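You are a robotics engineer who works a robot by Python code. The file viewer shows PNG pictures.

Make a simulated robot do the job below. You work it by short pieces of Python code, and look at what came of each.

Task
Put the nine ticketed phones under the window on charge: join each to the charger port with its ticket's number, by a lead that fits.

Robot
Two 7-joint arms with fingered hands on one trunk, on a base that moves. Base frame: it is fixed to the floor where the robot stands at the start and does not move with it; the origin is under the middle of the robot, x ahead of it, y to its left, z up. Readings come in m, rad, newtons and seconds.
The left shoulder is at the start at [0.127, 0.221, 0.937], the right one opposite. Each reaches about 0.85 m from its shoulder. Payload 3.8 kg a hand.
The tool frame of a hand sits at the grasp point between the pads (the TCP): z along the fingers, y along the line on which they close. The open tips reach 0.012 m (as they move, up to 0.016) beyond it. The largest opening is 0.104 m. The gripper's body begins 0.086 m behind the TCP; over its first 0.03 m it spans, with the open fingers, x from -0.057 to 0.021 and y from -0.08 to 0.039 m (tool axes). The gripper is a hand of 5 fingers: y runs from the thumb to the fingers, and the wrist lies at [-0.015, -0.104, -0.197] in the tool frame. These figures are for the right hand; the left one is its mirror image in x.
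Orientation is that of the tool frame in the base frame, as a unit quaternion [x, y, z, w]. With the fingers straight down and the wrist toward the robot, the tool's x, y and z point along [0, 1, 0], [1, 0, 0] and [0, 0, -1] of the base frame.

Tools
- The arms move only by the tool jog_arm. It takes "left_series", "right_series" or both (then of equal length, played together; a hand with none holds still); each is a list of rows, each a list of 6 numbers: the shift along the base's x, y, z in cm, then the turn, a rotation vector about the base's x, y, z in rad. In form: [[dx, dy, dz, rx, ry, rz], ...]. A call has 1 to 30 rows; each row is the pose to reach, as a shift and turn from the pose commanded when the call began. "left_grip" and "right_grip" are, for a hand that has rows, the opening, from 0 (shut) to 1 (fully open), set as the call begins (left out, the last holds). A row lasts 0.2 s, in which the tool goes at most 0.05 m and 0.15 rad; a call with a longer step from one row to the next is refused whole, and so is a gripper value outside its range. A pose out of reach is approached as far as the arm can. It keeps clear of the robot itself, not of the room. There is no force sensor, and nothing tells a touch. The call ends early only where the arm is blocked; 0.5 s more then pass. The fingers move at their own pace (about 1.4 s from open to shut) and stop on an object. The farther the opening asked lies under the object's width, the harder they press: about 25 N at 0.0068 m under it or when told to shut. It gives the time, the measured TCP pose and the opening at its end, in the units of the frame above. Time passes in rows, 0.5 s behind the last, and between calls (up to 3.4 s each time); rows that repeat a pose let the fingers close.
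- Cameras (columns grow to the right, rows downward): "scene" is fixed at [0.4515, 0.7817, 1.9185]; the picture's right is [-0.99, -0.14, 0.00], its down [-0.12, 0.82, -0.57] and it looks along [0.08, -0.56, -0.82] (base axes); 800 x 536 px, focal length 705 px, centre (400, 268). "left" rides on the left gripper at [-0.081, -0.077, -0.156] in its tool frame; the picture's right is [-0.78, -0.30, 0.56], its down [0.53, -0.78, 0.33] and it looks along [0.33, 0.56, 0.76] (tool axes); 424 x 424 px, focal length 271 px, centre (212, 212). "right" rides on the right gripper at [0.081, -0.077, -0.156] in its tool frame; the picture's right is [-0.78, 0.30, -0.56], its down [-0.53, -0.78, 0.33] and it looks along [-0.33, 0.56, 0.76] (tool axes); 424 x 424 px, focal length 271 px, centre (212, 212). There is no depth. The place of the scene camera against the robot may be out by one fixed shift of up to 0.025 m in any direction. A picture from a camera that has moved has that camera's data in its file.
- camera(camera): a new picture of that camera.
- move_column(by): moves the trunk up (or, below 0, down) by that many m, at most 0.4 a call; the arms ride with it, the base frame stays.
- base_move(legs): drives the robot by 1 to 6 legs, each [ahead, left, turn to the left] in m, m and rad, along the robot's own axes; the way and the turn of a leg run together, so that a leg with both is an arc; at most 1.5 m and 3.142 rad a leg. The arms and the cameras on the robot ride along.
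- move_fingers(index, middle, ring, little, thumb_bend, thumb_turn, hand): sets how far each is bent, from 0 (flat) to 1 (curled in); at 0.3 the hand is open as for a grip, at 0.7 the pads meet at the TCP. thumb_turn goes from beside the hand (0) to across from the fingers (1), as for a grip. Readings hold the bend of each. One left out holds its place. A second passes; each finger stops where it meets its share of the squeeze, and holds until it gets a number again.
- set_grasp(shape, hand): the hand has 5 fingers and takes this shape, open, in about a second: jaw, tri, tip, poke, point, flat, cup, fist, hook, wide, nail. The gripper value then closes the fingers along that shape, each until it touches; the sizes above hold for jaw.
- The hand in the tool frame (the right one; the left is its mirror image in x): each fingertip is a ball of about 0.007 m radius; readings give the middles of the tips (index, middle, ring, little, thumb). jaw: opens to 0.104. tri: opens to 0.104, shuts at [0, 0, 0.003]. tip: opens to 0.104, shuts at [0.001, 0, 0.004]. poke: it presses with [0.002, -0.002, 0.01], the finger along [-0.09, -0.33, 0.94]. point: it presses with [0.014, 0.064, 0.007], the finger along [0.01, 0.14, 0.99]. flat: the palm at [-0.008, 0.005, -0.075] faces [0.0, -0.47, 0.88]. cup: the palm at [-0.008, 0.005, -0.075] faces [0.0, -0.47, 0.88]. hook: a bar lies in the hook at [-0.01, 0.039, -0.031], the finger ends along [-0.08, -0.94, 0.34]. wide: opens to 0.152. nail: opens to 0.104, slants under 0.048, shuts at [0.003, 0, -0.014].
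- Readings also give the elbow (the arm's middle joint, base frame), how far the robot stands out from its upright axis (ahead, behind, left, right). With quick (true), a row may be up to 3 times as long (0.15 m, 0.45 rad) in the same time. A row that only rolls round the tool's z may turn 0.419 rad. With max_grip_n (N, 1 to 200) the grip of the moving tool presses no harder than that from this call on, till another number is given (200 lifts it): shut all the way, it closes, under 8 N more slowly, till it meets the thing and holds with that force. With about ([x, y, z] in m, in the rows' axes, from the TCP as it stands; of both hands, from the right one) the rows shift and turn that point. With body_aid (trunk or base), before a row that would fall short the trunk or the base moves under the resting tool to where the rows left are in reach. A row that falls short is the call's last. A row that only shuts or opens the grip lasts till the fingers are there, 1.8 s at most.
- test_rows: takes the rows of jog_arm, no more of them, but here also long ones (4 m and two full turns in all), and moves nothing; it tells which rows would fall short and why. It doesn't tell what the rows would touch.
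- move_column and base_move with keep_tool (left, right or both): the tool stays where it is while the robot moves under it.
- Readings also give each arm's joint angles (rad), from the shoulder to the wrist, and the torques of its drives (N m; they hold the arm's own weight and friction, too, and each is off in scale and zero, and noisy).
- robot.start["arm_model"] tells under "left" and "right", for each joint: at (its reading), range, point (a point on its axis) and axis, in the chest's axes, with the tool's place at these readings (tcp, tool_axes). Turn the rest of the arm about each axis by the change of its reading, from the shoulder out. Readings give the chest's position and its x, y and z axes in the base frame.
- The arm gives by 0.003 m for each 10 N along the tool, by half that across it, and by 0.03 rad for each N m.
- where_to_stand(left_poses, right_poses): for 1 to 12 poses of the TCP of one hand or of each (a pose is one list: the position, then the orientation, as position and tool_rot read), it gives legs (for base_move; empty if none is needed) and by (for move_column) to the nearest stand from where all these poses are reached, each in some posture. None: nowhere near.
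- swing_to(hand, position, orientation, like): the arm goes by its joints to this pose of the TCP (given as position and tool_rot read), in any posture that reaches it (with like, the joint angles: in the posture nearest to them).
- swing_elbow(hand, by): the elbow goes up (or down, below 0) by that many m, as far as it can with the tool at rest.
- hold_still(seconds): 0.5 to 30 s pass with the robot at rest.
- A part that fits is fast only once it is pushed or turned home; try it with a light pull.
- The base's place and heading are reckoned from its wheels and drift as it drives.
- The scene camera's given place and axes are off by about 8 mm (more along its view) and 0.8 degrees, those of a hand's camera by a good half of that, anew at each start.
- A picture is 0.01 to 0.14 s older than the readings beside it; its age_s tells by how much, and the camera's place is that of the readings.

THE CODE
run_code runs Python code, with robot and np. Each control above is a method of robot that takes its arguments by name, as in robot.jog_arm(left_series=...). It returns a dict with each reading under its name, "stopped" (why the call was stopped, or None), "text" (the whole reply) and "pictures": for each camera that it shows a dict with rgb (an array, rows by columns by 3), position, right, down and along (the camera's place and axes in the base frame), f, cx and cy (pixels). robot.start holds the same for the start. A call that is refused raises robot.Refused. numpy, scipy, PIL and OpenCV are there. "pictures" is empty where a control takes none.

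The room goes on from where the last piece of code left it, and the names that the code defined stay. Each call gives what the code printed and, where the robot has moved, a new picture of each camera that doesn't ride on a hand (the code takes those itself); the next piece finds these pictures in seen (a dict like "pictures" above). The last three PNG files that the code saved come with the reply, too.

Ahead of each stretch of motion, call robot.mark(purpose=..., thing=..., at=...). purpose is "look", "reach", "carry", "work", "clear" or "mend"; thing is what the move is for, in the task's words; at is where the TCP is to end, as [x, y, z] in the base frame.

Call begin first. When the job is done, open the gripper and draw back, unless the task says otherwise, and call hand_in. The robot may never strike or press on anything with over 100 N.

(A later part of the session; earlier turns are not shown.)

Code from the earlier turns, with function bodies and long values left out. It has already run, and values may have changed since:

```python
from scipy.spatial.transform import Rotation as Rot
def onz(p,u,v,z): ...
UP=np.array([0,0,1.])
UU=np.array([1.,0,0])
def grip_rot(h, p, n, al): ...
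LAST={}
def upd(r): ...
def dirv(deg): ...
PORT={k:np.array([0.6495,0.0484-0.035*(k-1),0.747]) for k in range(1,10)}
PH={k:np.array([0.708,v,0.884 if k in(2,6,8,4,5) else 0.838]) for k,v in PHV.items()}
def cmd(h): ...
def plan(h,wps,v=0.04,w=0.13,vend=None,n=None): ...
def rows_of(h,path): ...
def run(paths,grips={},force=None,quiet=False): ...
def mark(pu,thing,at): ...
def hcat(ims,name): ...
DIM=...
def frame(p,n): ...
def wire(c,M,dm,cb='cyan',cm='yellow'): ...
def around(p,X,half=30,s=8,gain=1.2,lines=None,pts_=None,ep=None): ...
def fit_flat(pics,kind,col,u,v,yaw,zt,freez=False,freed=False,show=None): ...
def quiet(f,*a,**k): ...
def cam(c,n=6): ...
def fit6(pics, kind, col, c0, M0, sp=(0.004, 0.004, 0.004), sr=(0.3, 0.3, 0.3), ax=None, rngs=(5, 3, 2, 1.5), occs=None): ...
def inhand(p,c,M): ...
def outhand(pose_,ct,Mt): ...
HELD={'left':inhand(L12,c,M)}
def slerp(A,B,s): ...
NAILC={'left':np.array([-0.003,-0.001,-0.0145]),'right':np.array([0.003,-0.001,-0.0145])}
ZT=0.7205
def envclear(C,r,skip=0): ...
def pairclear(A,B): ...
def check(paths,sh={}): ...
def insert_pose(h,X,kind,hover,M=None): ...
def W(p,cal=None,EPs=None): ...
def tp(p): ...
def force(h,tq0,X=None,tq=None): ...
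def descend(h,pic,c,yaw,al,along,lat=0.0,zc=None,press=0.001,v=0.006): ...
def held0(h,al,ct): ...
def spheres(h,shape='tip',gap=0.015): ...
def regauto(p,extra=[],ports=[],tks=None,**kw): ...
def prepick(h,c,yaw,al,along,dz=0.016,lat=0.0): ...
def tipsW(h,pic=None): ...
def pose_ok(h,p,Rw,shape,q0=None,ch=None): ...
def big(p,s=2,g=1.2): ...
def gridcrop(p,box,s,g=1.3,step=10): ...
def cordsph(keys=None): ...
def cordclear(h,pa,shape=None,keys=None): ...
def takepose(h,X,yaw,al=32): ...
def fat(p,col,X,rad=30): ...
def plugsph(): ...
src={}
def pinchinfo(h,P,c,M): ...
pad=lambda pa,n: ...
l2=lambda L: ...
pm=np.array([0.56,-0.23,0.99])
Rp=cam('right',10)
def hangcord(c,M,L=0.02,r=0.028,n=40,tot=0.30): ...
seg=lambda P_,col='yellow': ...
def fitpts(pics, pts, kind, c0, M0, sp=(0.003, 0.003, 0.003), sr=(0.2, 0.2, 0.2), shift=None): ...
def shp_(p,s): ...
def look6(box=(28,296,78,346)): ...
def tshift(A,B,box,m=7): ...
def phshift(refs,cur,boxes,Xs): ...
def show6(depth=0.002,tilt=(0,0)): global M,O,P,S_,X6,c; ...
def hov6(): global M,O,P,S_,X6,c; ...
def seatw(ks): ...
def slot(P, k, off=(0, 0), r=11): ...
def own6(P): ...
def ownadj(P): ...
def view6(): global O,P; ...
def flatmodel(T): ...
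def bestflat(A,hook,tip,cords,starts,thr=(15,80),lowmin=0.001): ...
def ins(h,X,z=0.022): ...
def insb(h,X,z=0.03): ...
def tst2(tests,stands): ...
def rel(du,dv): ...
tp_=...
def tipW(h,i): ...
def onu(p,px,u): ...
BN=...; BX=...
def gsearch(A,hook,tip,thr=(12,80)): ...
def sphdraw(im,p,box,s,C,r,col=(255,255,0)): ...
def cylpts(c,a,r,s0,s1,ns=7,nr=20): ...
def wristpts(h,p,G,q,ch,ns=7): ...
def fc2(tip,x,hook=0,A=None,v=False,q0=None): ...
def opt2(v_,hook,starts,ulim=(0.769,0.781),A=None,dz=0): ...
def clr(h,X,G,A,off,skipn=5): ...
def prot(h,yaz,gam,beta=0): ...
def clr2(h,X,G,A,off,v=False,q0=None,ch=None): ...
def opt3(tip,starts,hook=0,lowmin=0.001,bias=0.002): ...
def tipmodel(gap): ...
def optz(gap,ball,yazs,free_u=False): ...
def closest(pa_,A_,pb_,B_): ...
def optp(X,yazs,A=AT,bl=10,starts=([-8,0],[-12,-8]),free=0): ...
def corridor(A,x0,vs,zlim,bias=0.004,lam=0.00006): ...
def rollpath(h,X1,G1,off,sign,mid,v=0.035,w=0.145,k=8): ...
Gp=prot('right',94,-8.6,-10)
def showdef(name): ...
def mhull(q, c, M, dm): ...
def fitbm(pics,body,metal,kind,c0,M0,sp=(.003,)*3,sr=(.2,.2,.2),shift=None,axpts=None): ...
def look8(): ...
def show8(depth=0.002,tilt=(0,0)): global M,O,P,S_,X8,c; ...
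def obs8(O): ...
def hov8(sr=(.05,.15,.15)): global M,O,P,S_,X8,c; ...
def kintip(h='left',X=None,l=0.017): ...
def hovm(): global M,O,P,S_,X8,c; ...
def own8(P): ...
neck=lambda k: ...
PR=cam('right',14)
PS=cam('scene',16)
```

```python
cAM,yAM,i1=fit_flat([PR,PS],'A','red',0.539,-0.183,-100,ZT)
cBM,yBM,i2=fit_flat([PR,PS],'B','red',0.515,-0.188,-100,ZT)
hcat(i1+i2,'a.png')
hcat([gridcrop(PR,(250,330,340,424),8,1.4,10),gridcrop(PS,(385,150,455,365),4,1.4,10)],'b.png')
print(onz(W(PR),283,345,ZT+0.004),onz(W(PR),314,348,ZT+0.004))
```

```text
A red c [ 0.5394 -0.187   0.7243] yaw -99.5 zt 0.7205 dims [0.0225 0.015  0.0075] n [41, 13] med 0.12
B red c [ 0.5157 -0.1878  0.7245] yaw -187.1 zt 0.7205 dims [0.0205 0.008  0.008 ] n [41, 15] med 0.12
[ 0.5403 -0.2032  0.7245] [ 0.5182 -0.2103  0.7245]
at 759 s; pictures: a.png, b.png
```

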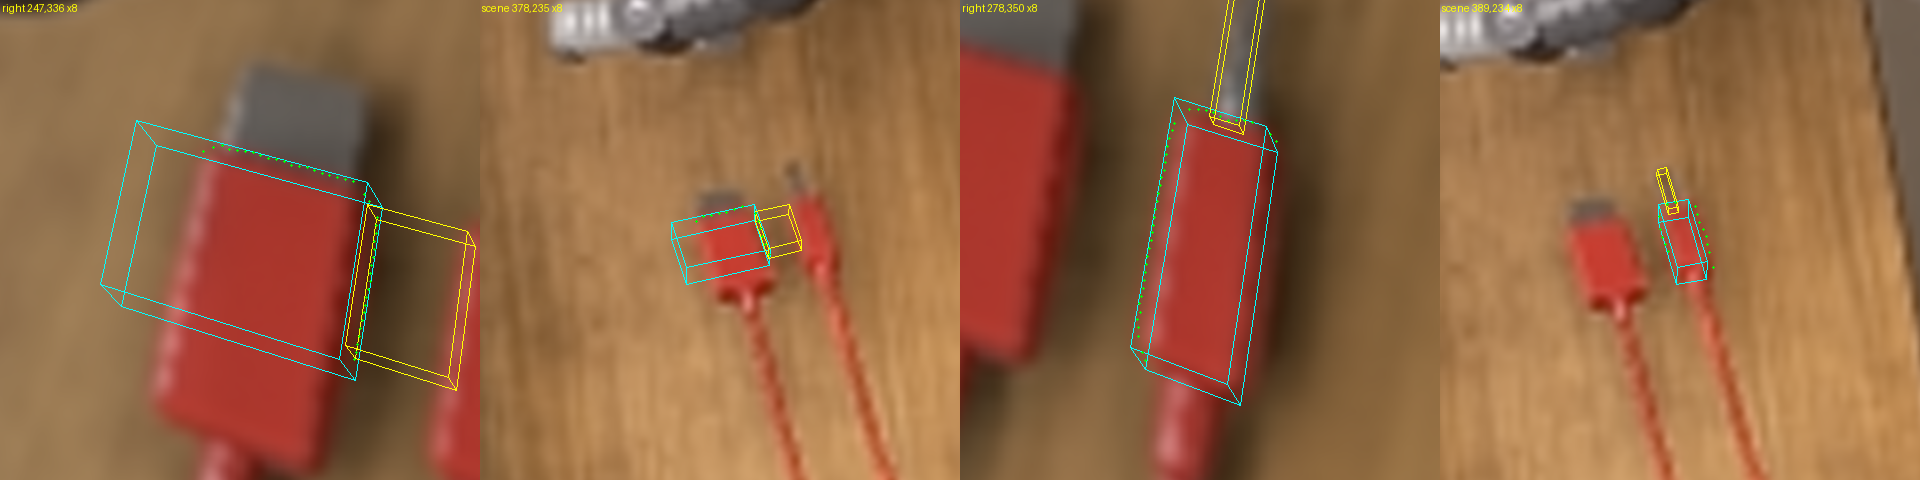

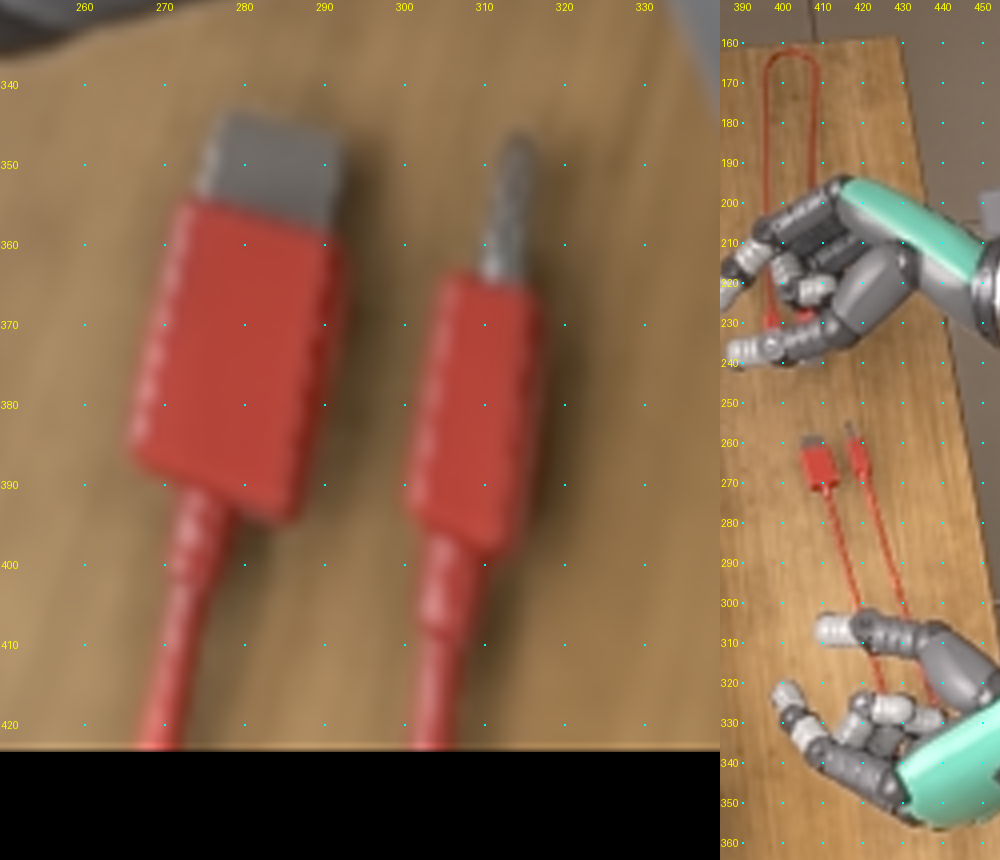

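```python
cAM,yAM,i1=fit_flat([PR],'A','red',0.539,-0.183,-187,ZT)
cBM,yBM,i2=fit_flat([PR],'B','red',0.515,-0.188,-187,ZT)
for g in(0.008,0.016,0.022,0.03,0.04): print(g,np.round(spheres('right','nail',g)[:5],4).tolist())
print(np.round(spheres('right','nail',0.022)[5:],3).tolist())
```

```text
A red c [ 0.5361 -0.1838  0.7243] yaw -188.7 zt 0.7205 dims [0.0225 0.015  0.0075] n [64] med 0.17
B red c [ 0.5157 -0.1878  0.7245] yaw -187.3 zt 0.7205 dims [0.0205 0.008  0.008 ] n [41] med 0.11
0.008 [[0.003, 0.011, -0.0145, 0.007], [0.003, 0.027, -0.02, 0.0075], [0.005, 0.039, -0.037, 0.008], [0.003, -0.011, -0.0145, 0.0075], [0.003, -0.037, -0.022, 0.0085]]
0.016 [[0.003, 0.015, -0.0145, 0.007], [0.003, 0.031, -0.02, 0.0075], [0.005, 0.043, -0.037, 0.008], [0.003, -0.015, -0.0145, 0.0075], [0.003, -0.041, -0.022, 0.0085]]
0.022 [[0.003, 0.018, -0.0145, 0.007], [0.003, 0.034, -0.02, 0.0075], [0.005, 0.046, -0.037, 0.008], [0.003, -0.018, -0.0145, 0.0075], [0.003, -0.044, -0.022, 0.0085]]
0.03 [[0.003, 0.022, -0.0145, 0.007], [0.003, 0.038, -0.02, 0.0075], [0.005, 0.05, -0.037, 0.008], [0.003, -0.022, -0.0145, 0.0075], [0.003, -0.048, -0.022, 0.0085]]
0.04 [[0.003, 0.027, -0.0145, 0.007], [0.003, 0.043, -0.02, 0.0075], [0.005, 0.055, -0.037, 0.008], [0.003, -0.027, -0.0145, 0.0075], [0.003, -0.053, -0.022, 0.0085]]
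[[0.008, 0.022, -0.072, 0.011], [-0.011, 0.02, -0.022, 0.009], [-0.028, 0.017, -0.025, 0.009], [-0.043, 0.01, -0.034, 0.009], [-0.011, -0.005, -0.027, 0.008], [-0.027, -0.007, -0.032, 0.008], [-0.04, -0.008, -0.04, 0.008], [-0.011, 0.025, -0.048, 0.01], [-0.028, 0.022, -0.05, 0.01], [-0.045, 0.015, -0.055, 0.01], [0.0, 0.014, -0.078, 0.021], [0.0, -0.008, -0.096, 0.021], [0.0, -0.03, -0.115, 0.021], [-0.036, 0.014, -0.078, 0.021], [-0.036, -0.008, -0.096, 0.021], [-0.036, -0.03, -0.115, 0.021], [0.0, -0.04, -0.055, 0.016], [0.005, -0.035, -0.08, 0.018], [-0.015, -0.055, -0.135, 0.036], [-0.015, -0.08, -0.165, 0.04], [-0.015, -0.104, -0.197, 0.052], [0.084, -0.08, -0.165, 0.023], [0.045, -0.07, -0.155, 0.013]]
at 759 s; pictures: none, as the robot has not moved
```

```python
print(list(zip(BN,np.round(BX,3).tolist())))
for al in(18,25):
  HELD['right']=held0('right',al,np.array([-0.003,-0.001,-0.0145])+np.array([np.cos(np.radians(al)),0,np.sin(np.radians(al))])*0.003)
  for yaw in(0,15,25,35,45):
    Md=Rot.from_euler('z',yaw,degrees=True).as_matrix()@frame(-UP,-UU)
    pI,RI=insert_pose('right',PH[7],'B',-0.014,Md);q,e,m,sp=pose_ok('right',pI,RI,('nail',0.014))
    print(al,yaw,np.round(pI,3),'e%.3f m%.2f'%(e,m),np.round(q,2),envclear(*sp),'cords %.3f'%pairclear(sp,cordsph()))
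HELD['left']=held0('left',31,(0.0046,-0.0002,0.0065))
for k in(7,9):
    pI,RI=insert_pose('left',PORT[k],'A',-0.010);q,e,m,sp=pose_ok('left',pI,RI,('tip',0.013));print('L port',k,np.round(pI,3),'e%.3f m%.2f'%(e,m),np.round(q,2),envclear(*sp),'cords %.3f'%pairclear(sp,cordsph()),'plugs %.3f'%pairclear(sp,plugsph()))
for k in sorted(src):
    if k<620 and 'shoulder' in src[k] or ('0.06}' in src[k] and k<620): print('---',k,src[k][:900])
```

```text
[('table', [0.455, 0.797, -0.49, 0.95, 0.68, 0.72]), ('charger', [0.619, 0.665, -0.26, 0.077, 0.7, 0.75]), ('rack', [0.686, 0.726, -0.47, 0.288, 0.7, 0.772]), ('wall', [0.802, 1.0, -2.0, 2.0, 0.0, 2.0]), ('sill', [0.741, 0.9, -0.308, 2.0, 0.95, 0.985]), ('other', [0.465, 0.77, 0.337, 0.9, 0.7, 0.743]), ('ph2', [0.698, 0.712, 0.199, 0.274, 0.7, 0.884]), ('ph1', [0.698, 0.712, 0.131, 0.177, 0.7, 0.841]), ('ph6', [0.699, 0.713, 0.034, 0.109, 0.7, 0.884]), ('ph3', [0.699, 0.713, -0.033, 0.013, 0.7, 0.84]), ('ph8', [0.699, 0.713, -0.13, -0.055, 0.7, 0.884]), ('ph4', [0.699, 0.713, -0.211, -0.136, 0.7, 0.884]), ('ph9', [0.699, 0.713, -0.279, -0.233, 0.7, 0.841]), ('ph5', [0.699, 0.713, -0.375, -0.3, 0.7, 0.885]), ('ph7', [0.699, 0.713, -0.442, -0.396, 0.7, 0.841]), ('box', [0.778, 0.81, -0.498, -0.458, 0.914, 0.961]), ('mains', [0.793, 0.81, -0.485, -0.477, 0.74, 0.92])]
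18 0 [ 0.719 -0.42   0.846] e0.000 m0.24 [ 2.26  0.46 -2.08  1.42 -2.62  1.43  0.12] (-0.0046, 6, 'ph7') cords 0.054
18 15 [ 0.719 -0.417  0.846] e0.000 m0.06 [ 2.21  0.67 -1.98  1.57 -2.8   1.19  0.01] (-0.0079, 6, 'ph7') cords 0.059
18 25 [ 0.718 -0.415  0.846] e0.006 m0.00 [ 2.16  0.79 -1.91  1.61 -2.86  0.99 -0.08] (-0.0076, 6, 'ph7') cords 0.063
18 35 [ 0.717 -0.413  0.846] e0.015 m0.00 [ 2.01  0.89 -1.71  1.61 -2.86  0.77 -0.26] (-0.0077, 6, 'ph7') cords 0.068
18 45 [ 0.716 -0.411  0.846] e0.000 m0.06 [ 1.83  0.94 -1.47  1.57 -2.81  0.54 -0.55] (-0.008, 6, 'ph7') cords 0.073
25 0 [ 0.718 -0.42   0.844] e0.000 m0.34 [ 2.26  0.47 -2.02  1.39 -2.53  1.43 -0.03] (-0.0033, 4, 'ph5') cords 0.050
25 15 [ 0.718 -0.417  0.844] e0.000 m0.19 [ 2.21  0.67 -1.92  1.55 -2.68  1.21 -0.17] (-0.0064, 6, 'ph7') cords 0.058
25 25 [ 0.717 -0.415  0.844] e0.000 m0.13 [ 2.14  0.79 -1.82  1.59 -2.73  1.02 -0.3 ] (-0.0061, 6, 'ph7') cords 0.062
25 35 [ 0.716 -0.414  0.844] e0.000 m0.14 [ 2.05  0.87 -1.71  1.6  -2.72  0.81 -0.48] (-0.006, 6, 'ph7') cords 0.067
25 45 [ 0.715 -0.412  0.844] e0.000 m0.26 [ 1.99  0.93 -1.62  1.56 -2.6   0.59 -0.71] (-0.0063, 6, 'ph7') cords 0.072
L port 7 [ 0.644 -0.162  0.768] e0.000 m0.34 [ 2.19  0.02 -2.07  1.31 -2.28  1.67  0.16] (0.0036, 7, 'charger') cords 0.006 plugs 0.003
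L port 9 [ 0.644 -0.232  0.768] e0.000 m0.20 [ 2.11 -0.2  -2.01  1.02 -2.3   1.69  0.08] (0.0034, 7, 'charger') cords 0.006 plugs 0.003
--- 185 t,Rt=cmd('right');mark('mend','blue lead, phone plug: take it by the shoulders to press it home',PH[2]+UP*0.03)
run({'right':[(t+[0,-0.001,0.004],Rt),(t+[0.0005,-0.002,0.007],Rt)]},{'right':0},force=7,quiet=True)
G=grip_rot('right',-UP,-UU,26);pin=PH[2]+[0.0015,0.0,0.0295];t2=pin-G.apply(TIPC['right'])
t1,_=cmd('right');pa=[(t1,Rt)]*2+plan('right',[(t2,G)],v=0.005,w=0.05);check({'right':pa},{'right':('tip',0.018)})
run({'right':pa},{'right':0.17})
c,M,Rp,Lp,S_=lookT('right',2,'C','blue',([5,6,7,8,9],[6]),0.0045,off=(0,0.0008,0))
print('pinch in plug frame',M.T@(tp(Rp)[0]+tp(Rp)[1].apply(TIPC['right'])-c))
--- 370 G=grip_rot('left',dirv(-7),UP,3);cA=np.array([0.5440,-0.0363,0]);t,G0_=cmd('left')
Xl=cA+dirv(-6.5)*-0.026;Xl[2]=0.7283
pl=Xl-G.apply([0,-0.0005,0.0037])
paL=plan('left',[(t+np.array([-0.002,-0.008,0.012]),slerp(G0_,G,0.3)),(pl+UP*0.016,G)],v=0.008,n=5)
check({'left':paL},{'left':('tip',0.046)})
mark('reach','charger plug of the lead for phone 5',pl)
run({'left':paL},{'left':0.06})
PL=cam('left',8);i_,t_=tipsW('left',PL);print(i_,t_)
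dn=lambda X:np.array([X[0],X[1],0.7225])
hcat([crop(PL,(140,170,300,330),5,1.4,[(i_,dn(i_),'red'),(t_,dn(t_),'red'),(dn(i_),dn(t_),'red')])],'a.png')
at 759 s; pictures: none, as the robot has not moved
```

```python
G=grip_rot('right',dirv(yAM),UP,3);t,Rt=cmd('right')
Xs=cAM-dirv(yAM)*0.002;Xs[2]=ZT+0.0125
ps=Xs-G.apply([0,-0.0005,0.0037])
paR=plan('right',[(np.array([0.548,-0.197,0.785]),slerp(Rt,G,0.65)),(ps+UP*0.014,G)],v=0.015,w=0.13,vend=0.008)
check({'right':paR+[(ps,G),(ps+UU*0.03,G)]},{'right':('tip',0.01),'left':('tip',0.02)});cordclear('right',paR+[(ps+UU*0.03,G)],('tip',0.01))
tx=robot.test_rows(right_series=rows_of('right',paR+[(ps,G),(ps+UU*0.03,G)]))['text'];print(tx[:100],len(paR))
if tx.startswith('every'):
    mark('reach','wide plug of the lead for phone 7: slide it clear of the round plug',ps)
    run({'right':paR},{'right':0.08})
    P=cam('right',10);c2,y2,ims=fit_flat([P],'A','red',cAM[0],cAM[1],yAM,ZT);i_,t_=tipsW('right',P);Mf=frame(dirv(y2),UP);print('tips on plug',np.round(1e3*Mf.T@(i_-c2),1),np.round(1e3*Mf.T@(t_-c2),1))
    hcat([big(P,2,1.4)]+ims,'a.png')
```

```text
right n 17 err 0.0000 margin 0.25 |j6| 1.17 body ((0.0238, 6, 'charger'), 16) fingers ((0.0052, 0, 'table'), 15) q [ 2.17  0.34 -1.78  1.55 -2.03  1.17 -1.96]
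between (0.0821, 16)
cords right (0.0295, 15, 18, [0.637, -0.217, 0.82])
every row is in reach
right fingertips at the last pose, as now bent (base frame): [[0.611, -0.037,  15
right at [ 0.5367 -0.1798  0.752 ] off mm [0.5 1.8 1.3] mrad [-1.  3.  1.] gap 0.0094 idx [0.0012 0.0115 0.0038] thb [ 0.0007 -0.0124  0.0032] q [ 2.44  0.3  -2.02  1.67 -1.84  1.04 -1.82] tq [13.68 -0.58  7.43 -2.2  -0.42  0.    0.  ]
A red c [ 0.5355 -0.1836  0.7243] yaw -185.3 zt 0.7205 dims [0.0225 0.015  0.0075] n [48] med 0.35
tips on plug [-4.7 13.6 22.4] [ -2.8 -10.2  23.1]
at 763 s; pictures: scene, a.png
```

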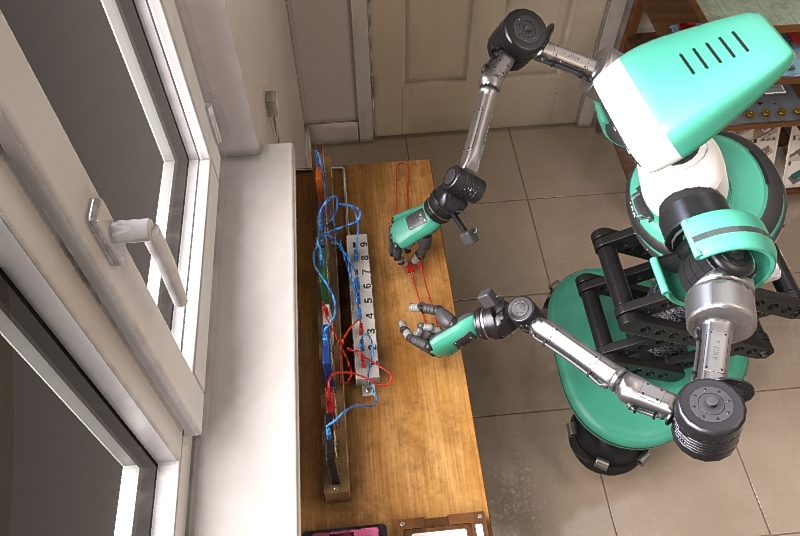

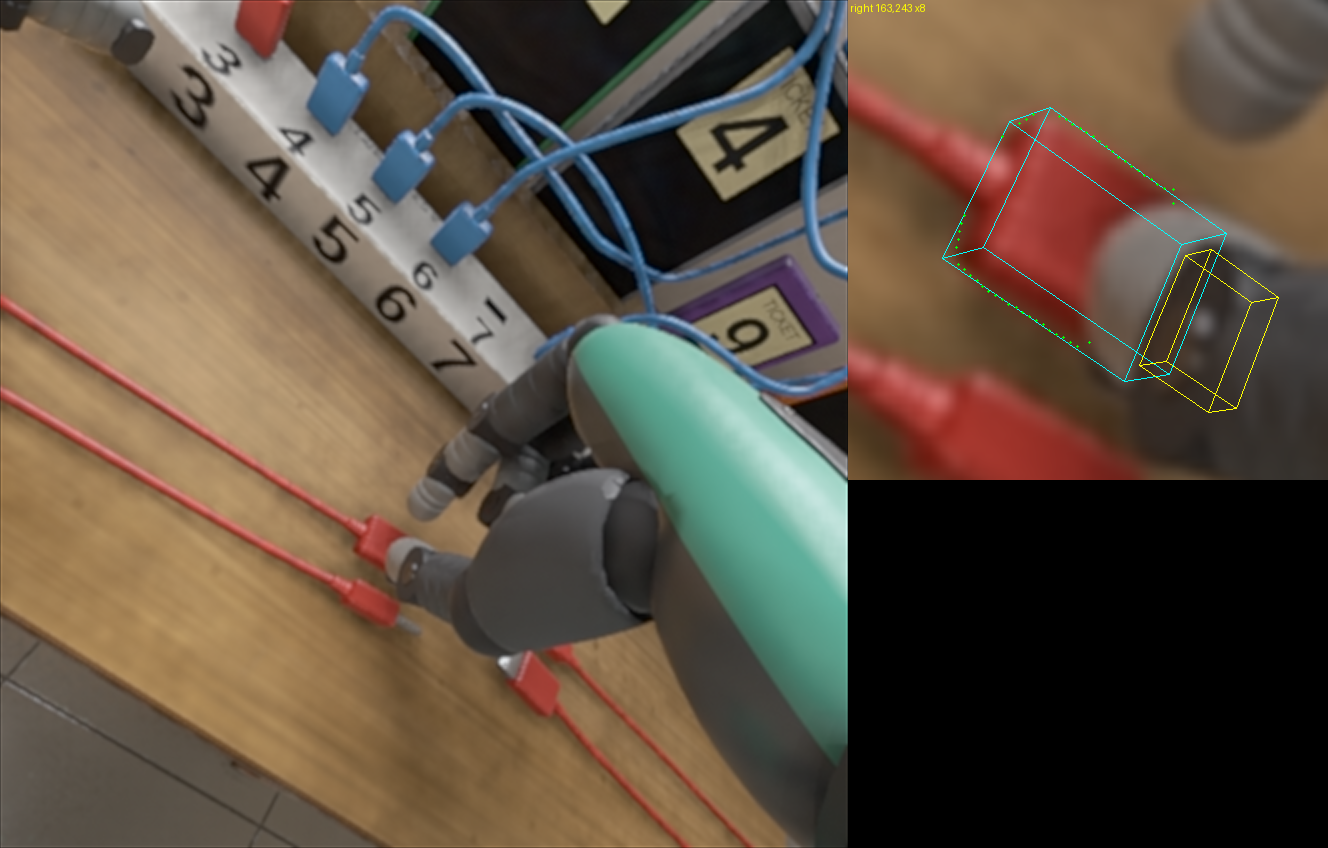

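```python
t,G=cmd('right');t1=t+np.array([-0.0012,-0.0015,-0.0157]);tq=np.array(LAST['right_joint torques'])
mark('work','slide the wide plug of the lead for phone 7 clear of the round plug',t1+UU*0.03)
pa=plan('right',[(t1,G)],v=0.007,vend=0.004)+plan('right',[(t1,G)],v=0.007)[:0]
pa+=[(t1+UU*x,G) for x in(0.003,0.010,0.018,0.026,0.032)]
run({'right':pa});print(force('right',tq)[0])
P=cam('right',10);hcat([big(P,2,1.4)],'a.png')
```

```text
right at [ 0.5665 -0.1822  0.7356] off mm [-0.6  0.9  0.6] mrad [-1.  3. -2.] gap 0.0081 idx [0.0012 0.0115 0.0038] thb [ 0.0007 -0.0124  0.0032] q [ 2.37  0.27 -2.03  1.54 -1.84  1.   -1.9 ] tq [13.61 -0.68  6.04 -1.8  -0.51 -0.15  0.09]
[-1.5 -0.4  2.6]
at 765 s; pictures: scene, a.png
```

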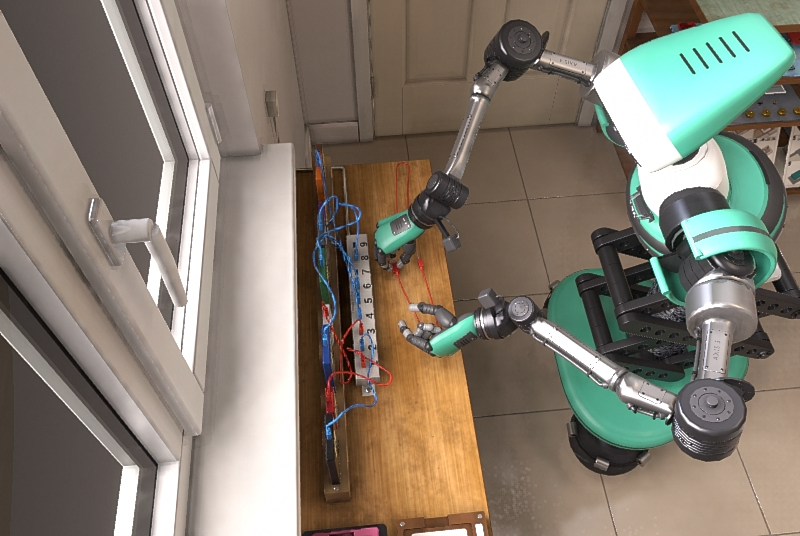

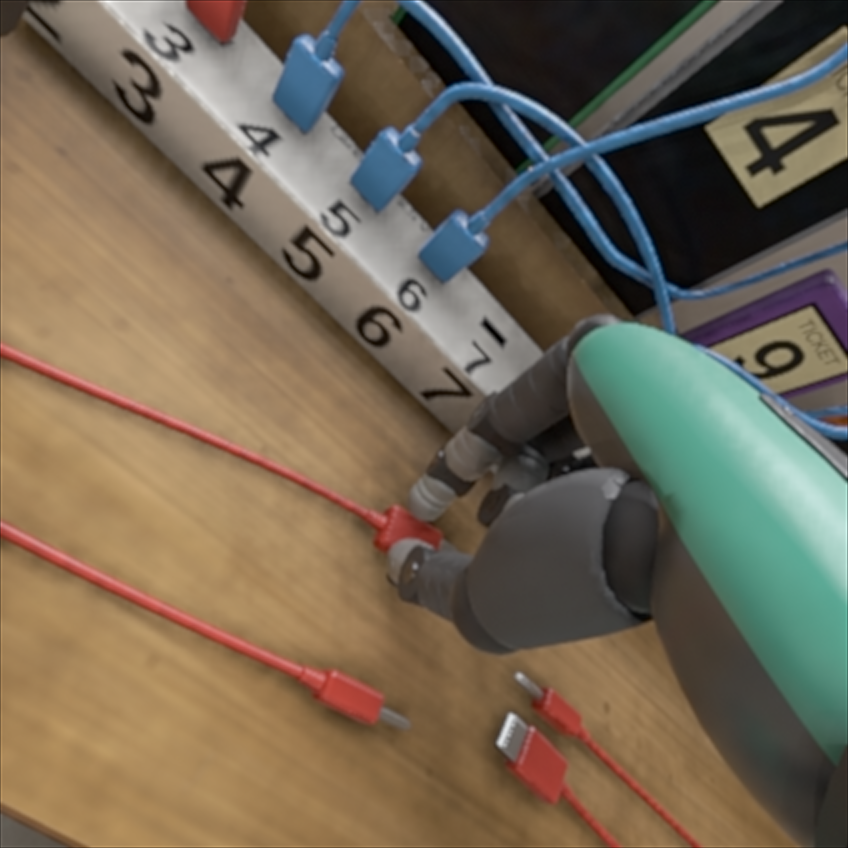

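```python
cB,yB,ims=fit_flat([P],'B','red',cBM[0],cBM[1],yBM,ZT)
cAR,yAR,i2=fit_flat([P],'A','red',0.535,-0.27,0,ZT);cBR,yBR,i3=fit_flat([P],'B','red',0.558,-0.268,0,ZT)
t,Rt=cmd('right');tp_,Gp=prepick('right',cB,yB,8,0.001,dz=0.016,lat=0.0)
pm=np.array([tp_[0]+0.004,tp_[1],0.752])
paR=plan('right',[(t+UP*0.012+np.array([-0.003,0,0]),Rt),(pm,Gp)],v=0.016,vend=0.008)
check({'right':paR},{'right':('tip',0.01)});check({'right':[(pm,Gp)]},{'right':('nail',0.104)});print(tp_)
run({'right':paR})
mark('reach','round plug of the lead for phone 7',tp_-UP*0.016)
upd(robot.set_grasp(shape='nail',hand='right'))
run({'right':[(pm,Gp)]+plan('right',[(tp_,Gp)],v=0.005)},{'right':0.18})
Rp=cam('right',10)
cB,yB,ims=fit_flat([Rp],'B','red',cB[0],cB[1],yB,ZT);i_,t_=tipsW('right',Rp);Mf=frame(dirv(yB),UP);print('tips on plug',np.round(1e3*Mf.T@(i_-cB),1),np.round(1e3*Mf.T@(t_-cB),1))
hcat([big(Rp,2,1.4)]+ims,'a.png')
```

```text
B red c [ 0.5133 -0.1909  0.7245] yaw -183.0 zt 0.7205 dims [0.0205 0.008  0.008 ] n [40] med 0.26
A red c [ 0.531  -0.2723  0.7243] yaw 5.2 zt 0.7205 dims [0.0225 0.015  0.0075] n [48] med 0.10
Traceback (most recent call last):
  File "code682", line 2, in <module>
    cAR,yAR,i2=fit_flat([P],'A','red',0.535,-0.27,0,ZT);cBR,yBR,i3=fit_flat([P],'B','red',0.558,-0.268,0,ZT)
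                                                                   ~~~~~~~~^^^^^^^^^^^^^^^^^^^^^^^^^^^^^^^^^
  File "code18", line 66, in fit_flat
    s=least_squares(f,x[free],x_scale=np.array([.001,.001,.05,.001,.001,.001,.001])[free],loss='cauchy',f_scale=max(0.3,rng/4),diff_step=1e-4);x[free]=s.x
  File "code18", line 65, in f
    return np.concatenate(r)
           ~~~~~~~~~~~~~~^^^
ValueError: need at least one array to concatenate
at 765 s; pictures: none, as the robot has not moved
```

```python
print(onz(W(P),280,356,ZT+0.004))
t,Rt=cmd('right');tp_,Gp=prepick('right',cB,yB,8,0.001,dz=0.016,lat=0.0)
pm=np.array([tp_[0]+0.004,tp_[1],0.752])
paR=plan('right',[(t+UP*0.012+np.array([-0.003,0,0]),Rt),(pm,Gp)],v=0.016,vend=0.008)
check({'right':paR},{'right':('tip',0.01)});check({'right':[(pm,Gp)]},{'right':('nail',0.104)});print(tp_)
mark('reach','round plug of the lead for phone 7',tp_-UP*0.016)
run({'right':paR})
upd(robot.set_grasp(shape='nail',hand='right'))
run({'right':[(pm,Gp)]+plan('right',[(tp_,Gp)],v=0.005)},{'right':0.18})
Rp=cam('right',10)
cB,yB,ims=fit_flat([Rp],'B','red',cB[0],cB[1],yB,ZT);i_,t_=tipsW('right',Rp);Mf=frame(dirv(yB),UP);print('tips on plug',np.round(1e3*Mf.T@(i_-cB),1),np.round(1e3*Mf.T@(t_-cB),1))
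hcat([big(Rp,2,1.4)]+ims,'a.png')
```

```text
[ 0.5523 -0.277   0.7245]
right n 6 err 0.0000 margin 0.60 |j6| 1.05 body ((0.0256, 6, 'charger'), 0) fingers ((0.0101, 0, 'table'), 0) q [ 2.28  0.36 -1.83  1.73 -2.    1.34 -1.78]
between (0.0861, 0)
right n 1 err 0.0000 margin 0.54 |j6| 1.22 body ((0.0458, 6, 'table'), 0) fingers ((0.0205, 0, 'table'), 0) q [ 2.42  0.31 -1.98  1.73 -1.9   1.22 -1.73]
between (0.0877, 0)
[ 0.5146 -0.1969  0.7306]
right at [ 0.5201 -0.1964  0.7522] off mm [1.5 0.4 0.2] mrad [-6. -2.  3.] gap 0.0088 idx [0.0012 0.0115 0.0038] thb [ 0.0007 -0.0124  0.0032] q [ 2.47  0.28 -2.03  1.73 -1.86  1.18 -1.72] tq [14.27 -0.17  7.22 -2.13 -0.42  0.2  -0.01]
right at [ 0.5139 -0.1972  0.7309] off mm [-0.8 -0.4  0.3] mrad [-6.  1.  6.] gap 0.0194 idx [ 0.0037  0.0167 -0.0146] thb [ 0.0027 -0.0168 -0.0151] q [ 2.45  0.26 -2.08  1.74 -1.89  1.15 -1.66] tq [14.15  0.41  7.05 -1.96 -0.48  0.22 -0.01]
B red c [ 0.5136 -0.1914  0.7245] yaw -188.5 zt 0.7205 dims [0.0205 0.008  0.008 ] n [35] med 0.10
tips on plug [ 0.7 17.2 18.7] [ -1.4 -16.3  19.3]
at 771 s; pictures: scene, a.png
```

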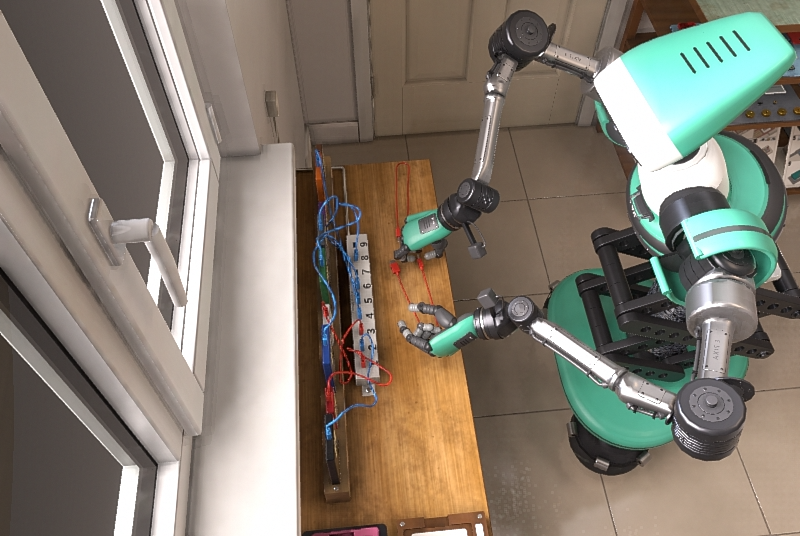

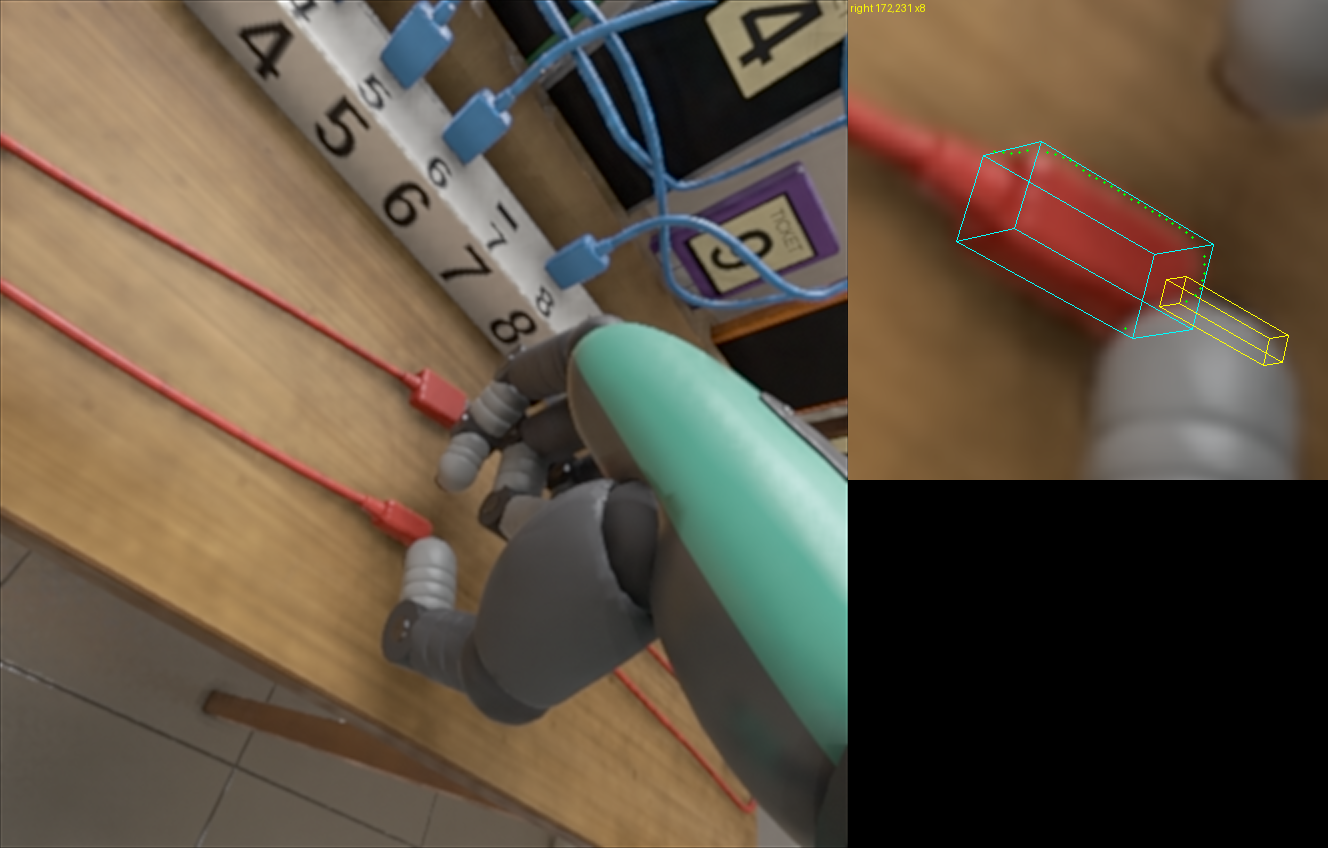

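```python
yB=-186
t,G,tq=descend('right',Rp,cB,yB,8,-0.001,lat=0.0,press=0.0015)
F=force('right',tq)[0]
if F[2]<1.5:
    t=t-UP*0.001
run({'right':[(t,G)]*5},{'right':0.0},force=5)
mark('carry','round plug of the lead for phone 7, up until the wide plug hangs free',[0.50,-0.21,1.22])
run({'right':[(t+UP*0.008*(i+1),G) for i in range(4)]})
Rp=cam('right',10)
c,M,E,x=fit6([Rp],'B','red',*outhand(tp(Rp),*held0('right',8,(-0.002,-0.0005,-0.0105))),sp=(.004,.0007,.003),sr=(.08,.2,.06));pinchinfo('right',Rp,c,M)
hcat([big(Rp,2,1.4),around(Rp,c,40,10,1.4,wire(c,M,DIM['B']),None,E[0])],'a.png')
```

```text
right at [ 0.5165 -0.1932  0.7138] off mm [1.2 2.6 0.5] mrad [-3. -1.  1.] gap 0.0194 idx [ 0.0037  0.0167 -0.0146] thb [ 0.0027 -0.0168 -0.0151] q [ 2.42  0.26 -2.09  1.74 -1.94  1.11 -1.68] tq [13.44 -0.53  6.9  -1.59 -0.45  0.11  0.08]
force [-0.2 -1.   1.6]
right at [ 0.5164 -0.1928  0.7139] off mm [1.1 3.  0.6] mrad [-3. -1.  1.] gap 0.0063 idx [ 0.0041  0.0092 -0.014 ] thb [ 0.0035 -0.0119 -0.0164] q [ 2.42  0.26 -2.09  1.74 -1.94  1.11 -1.68] tq [13.26 -0.37  6.08 -1.83 -0.39  0.24  0.01]
right at [ 0.5164 -0.194   0.7472] off mm [1.1 1.8 1.9] mrad [-2. -1. -1.] gap 0.0062 idx [ 0.0041  0.0092 -0.014 ] thb [ 0.0035 -0.0119 -0.0164] q [ 2.47  0.29 -2.05  1.75 -1.87  1.14 -1.73] tq [13.8   0.27  6.82 -2.1  -0.48  0.08  0.01]
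c [ 0.5157 -0.1925  0.7566] axis [ 0.1112 -0.9853 -0.1295] in hand [ 0.0006 -0.0004 -0.0112] alpha 15.5 pinch (along,width,thick) [-4.2 -1.   3. ] y [0.009 0.999 0.032]
at 775 s; pictures: scene, a.png
```

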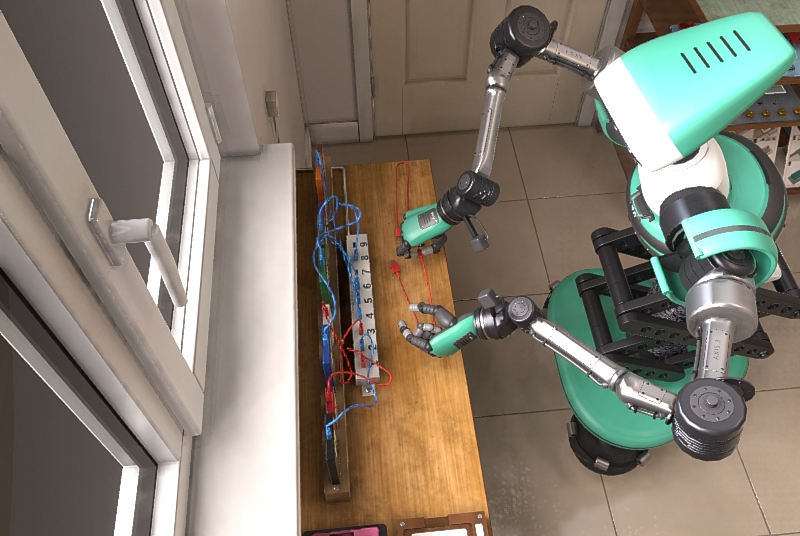

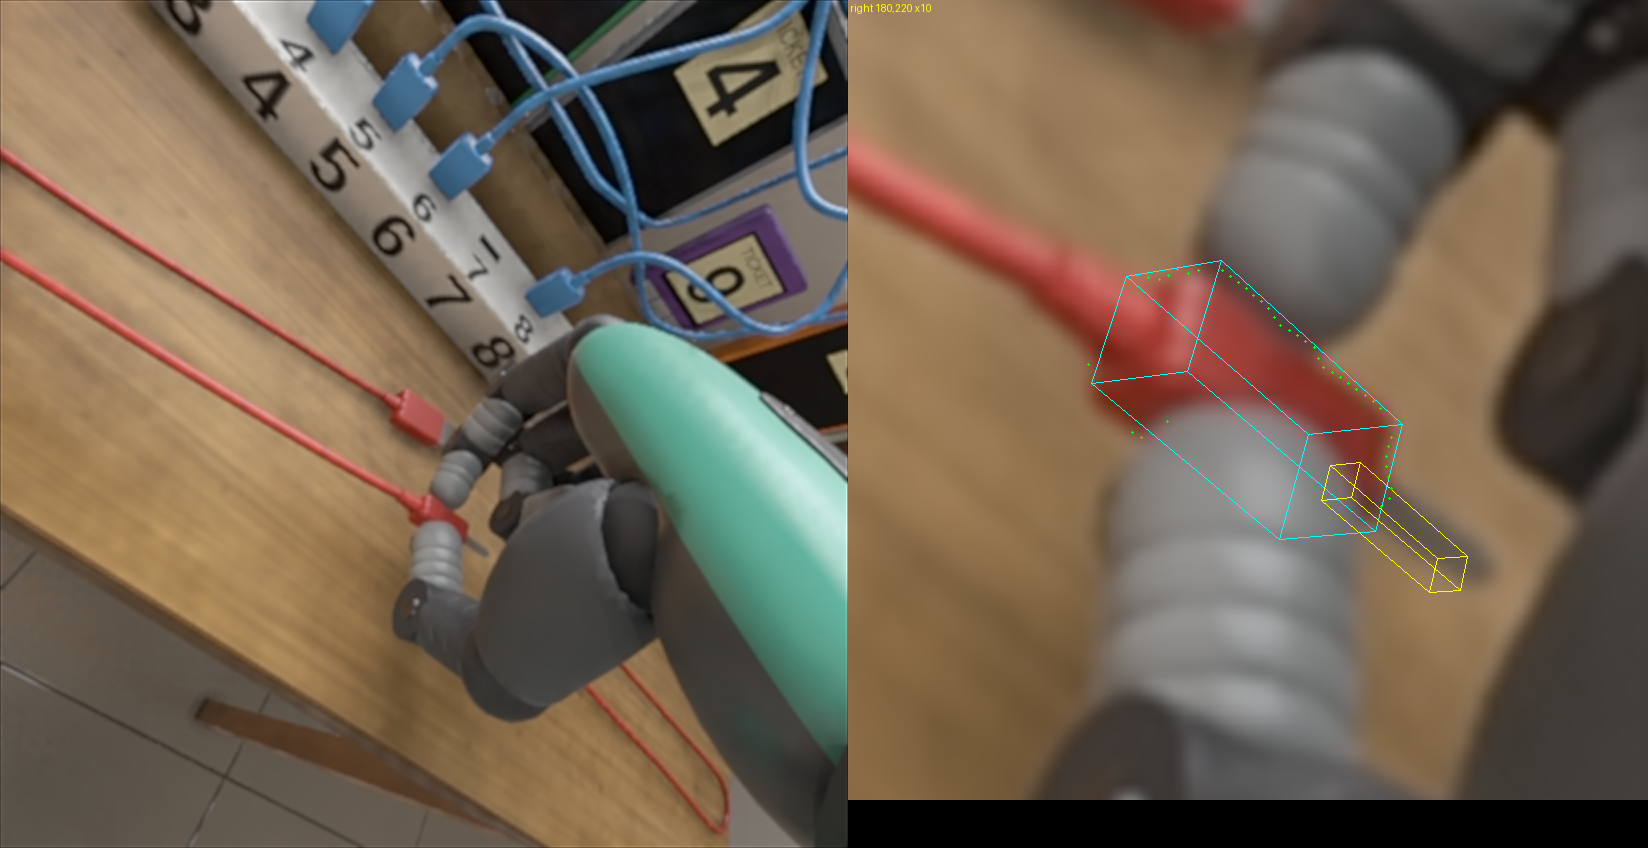

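```python
HELD['right']=inhand(Rp,c,M);t,Rt=cmd('right')
pH,GH=takepose('right',(0.535,-0.20,1.205),65,22);pH=pH-GH.apply(NAILC['right'])
paR=plan('right',[((0.525,-0.185,0.86),slerp(Rt,GH,0.25)),((0.535,-0.19,1.04),slerp(Rt,GH,0.8)),(pH,GH)],v=0.028,vend=0.008)
cN=np.array([0.55,-0.165,0.85]);GL=takepose('left',cN,-18)[1];zl=GL.apply([0,0,1]);pL=cN+UP*0.005-zl*0.075
pl0,Gl0=cmd('left')
paL=[(pl0,Gl0)]*9+plan('left',[(np.array([0.51,-0.06,0.85]),slerp(Gl0,GL,0.6)),(pL,GL)],v=0.02,vend=0.01)
check({'left':paL,'right':paR},{'right':('nail',0.008),'left':('tip',0.03)});cordclear('left',paL,('tip',0.03));cordclear('right',paR,('nail',0.008))
n=max(len(paL),len(paR));tx=robot.test_rows(left_series=rows_of('left',pad(paL,n)),right_series=rows_of('right',pad(paR,n)))['text'];print(tx[:100],len(paL),len(paR))
```

```text
left n 20 err 0.0000 margin 0.10 |j6| 0.78 body ((0.0346, 8, 'table'), 0) fingers ((0.0536, 0, 'charger'), 0) q [ 2.46  0.49 -1.79  2.19 -2.25  1.88  0.05]
right n 20 err 0.0000 margin 0.54 |j6| 1.14 body ((0.0524, 6, 'table'), 0) fingers ((0.0447, 3, 'table'), 0) q [ 2.38  0.54 -1.07  1.59 -1.98  1.23 -1.14]
between (0.0939, 0)
cords left (0.0483, 0, 1, [0.625, 0.02, 0.777])
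cords right (0.0672, 3, 2, [0.632, -0.213, 0.871])
every row is in reach
left fingertips at the last pose, as now bent (base frame): [[0.517, -0.01, 0. 20 19
at 775 s; pictures: scene
```

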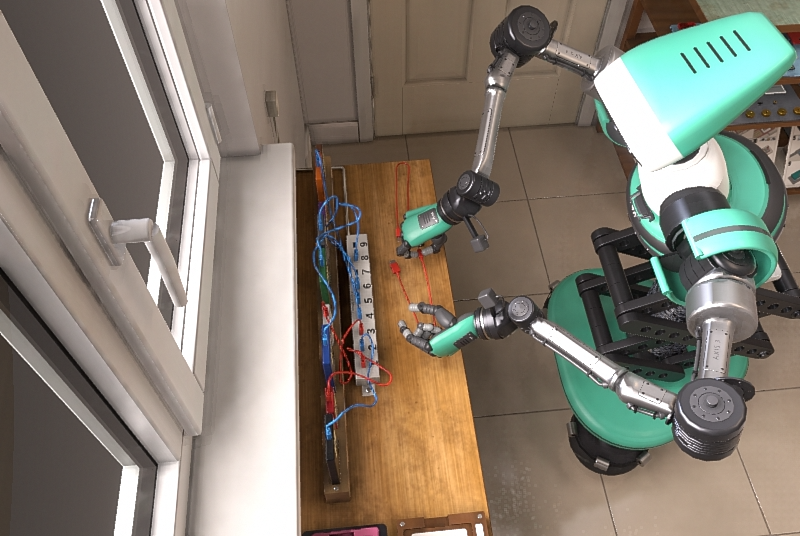

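```python
run({'left':paL,'right':paR},{'left':0.29,'right':0},force=8)
PL=cam('left',10);PR=cam('right',10);PS=cam('scene',10)
hcat([big(PL,2,1.4),big(PR,2,1.4)],'a.png')
```

```text
left at [ 0.4891 -0.1448  0.8963] off mm [-0.4  0.6  1.6] mrad [ 1. -2.  2.] gap 0.0292 idx [-0.0001  0.0218  0.0043] thb [-0.0002 -0.0227  0.0027] q [ 2.5   0.48 -1.82  2.19 -2.22  1.85  0.08] tq [12.1   0.32  7.29 -2.88 -1.03  0.61 -0.01]
right at [ 0.541  -0.1878  1.1953] off mm [-0.1  1.5 -1.5] mrad [ 0. -5.  4.] gap 0.0049 idx [ 0.0041  0.0092 -0.014 ] thb [ 0.0029 -0.0114 -0.0153] q [ 2.66  0.62 -1.44  1.6  -1.77  1.02 -1.07] tq [11.64 -1.94  6.78 -2.21 -0.55 -0.74  0.  ]
at 780 s; pictures: scene, a.png
```

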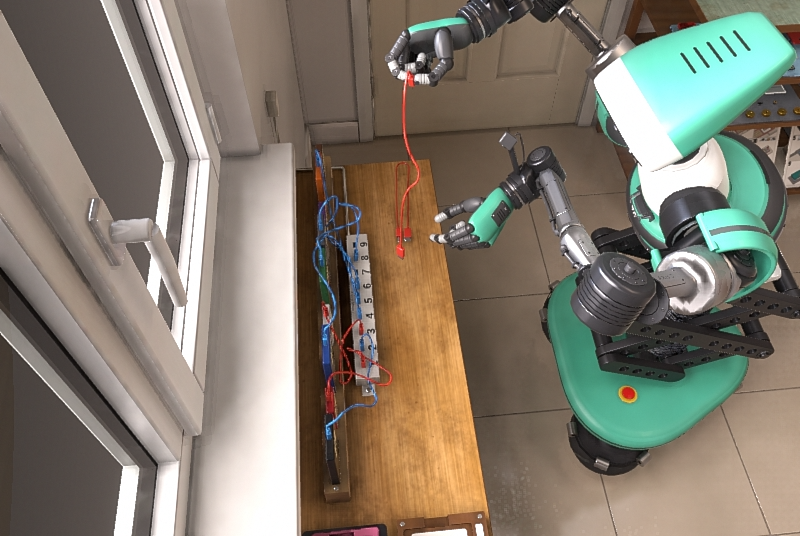

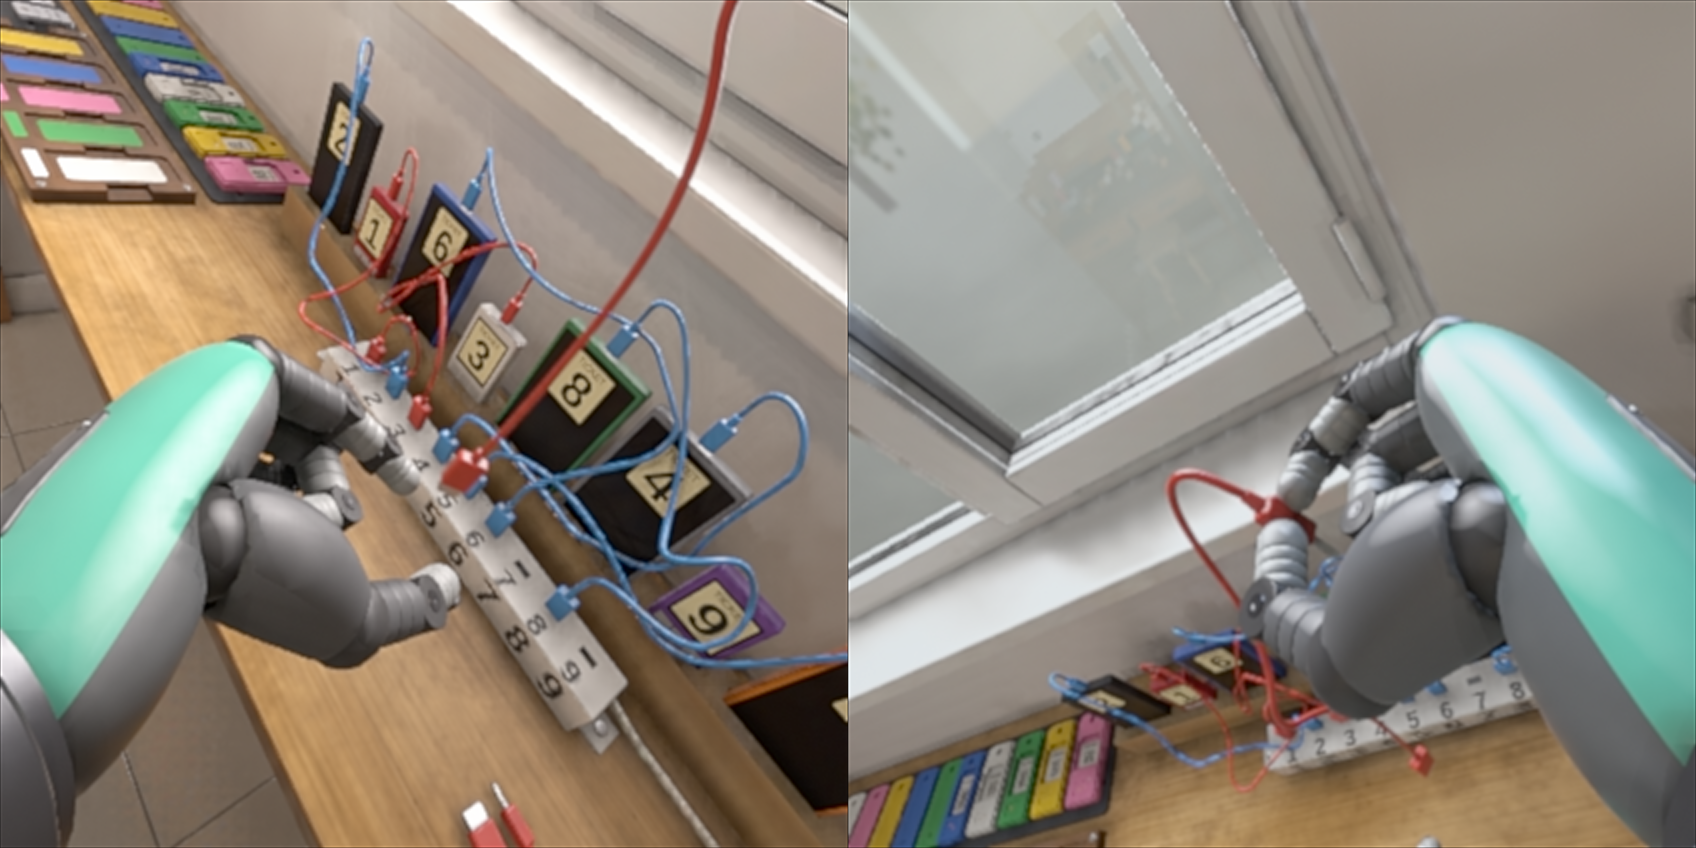

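```python
PL=cam('left',12);PR=cam('right',12);PS=cam('scene',12)
quiet(regauto,PL,ports=[7,9],tks=[8,9,4,3,6,1])
hcat([gridcrop(PL,(210,210,260,260),12,1.3,5),gridcrop(PR,(270,360,305,395),17,1.3,5),gridcrop(PS,(388,238,416,266),21,1.3,5)],'b.png')
u,v=fat(PL,'red',np.array([0.55,-0.13,0.86]),22);print(u,v)
```

```text
245.16912895191066 262.52622703216093
at 784 s; pictures: b.png
```

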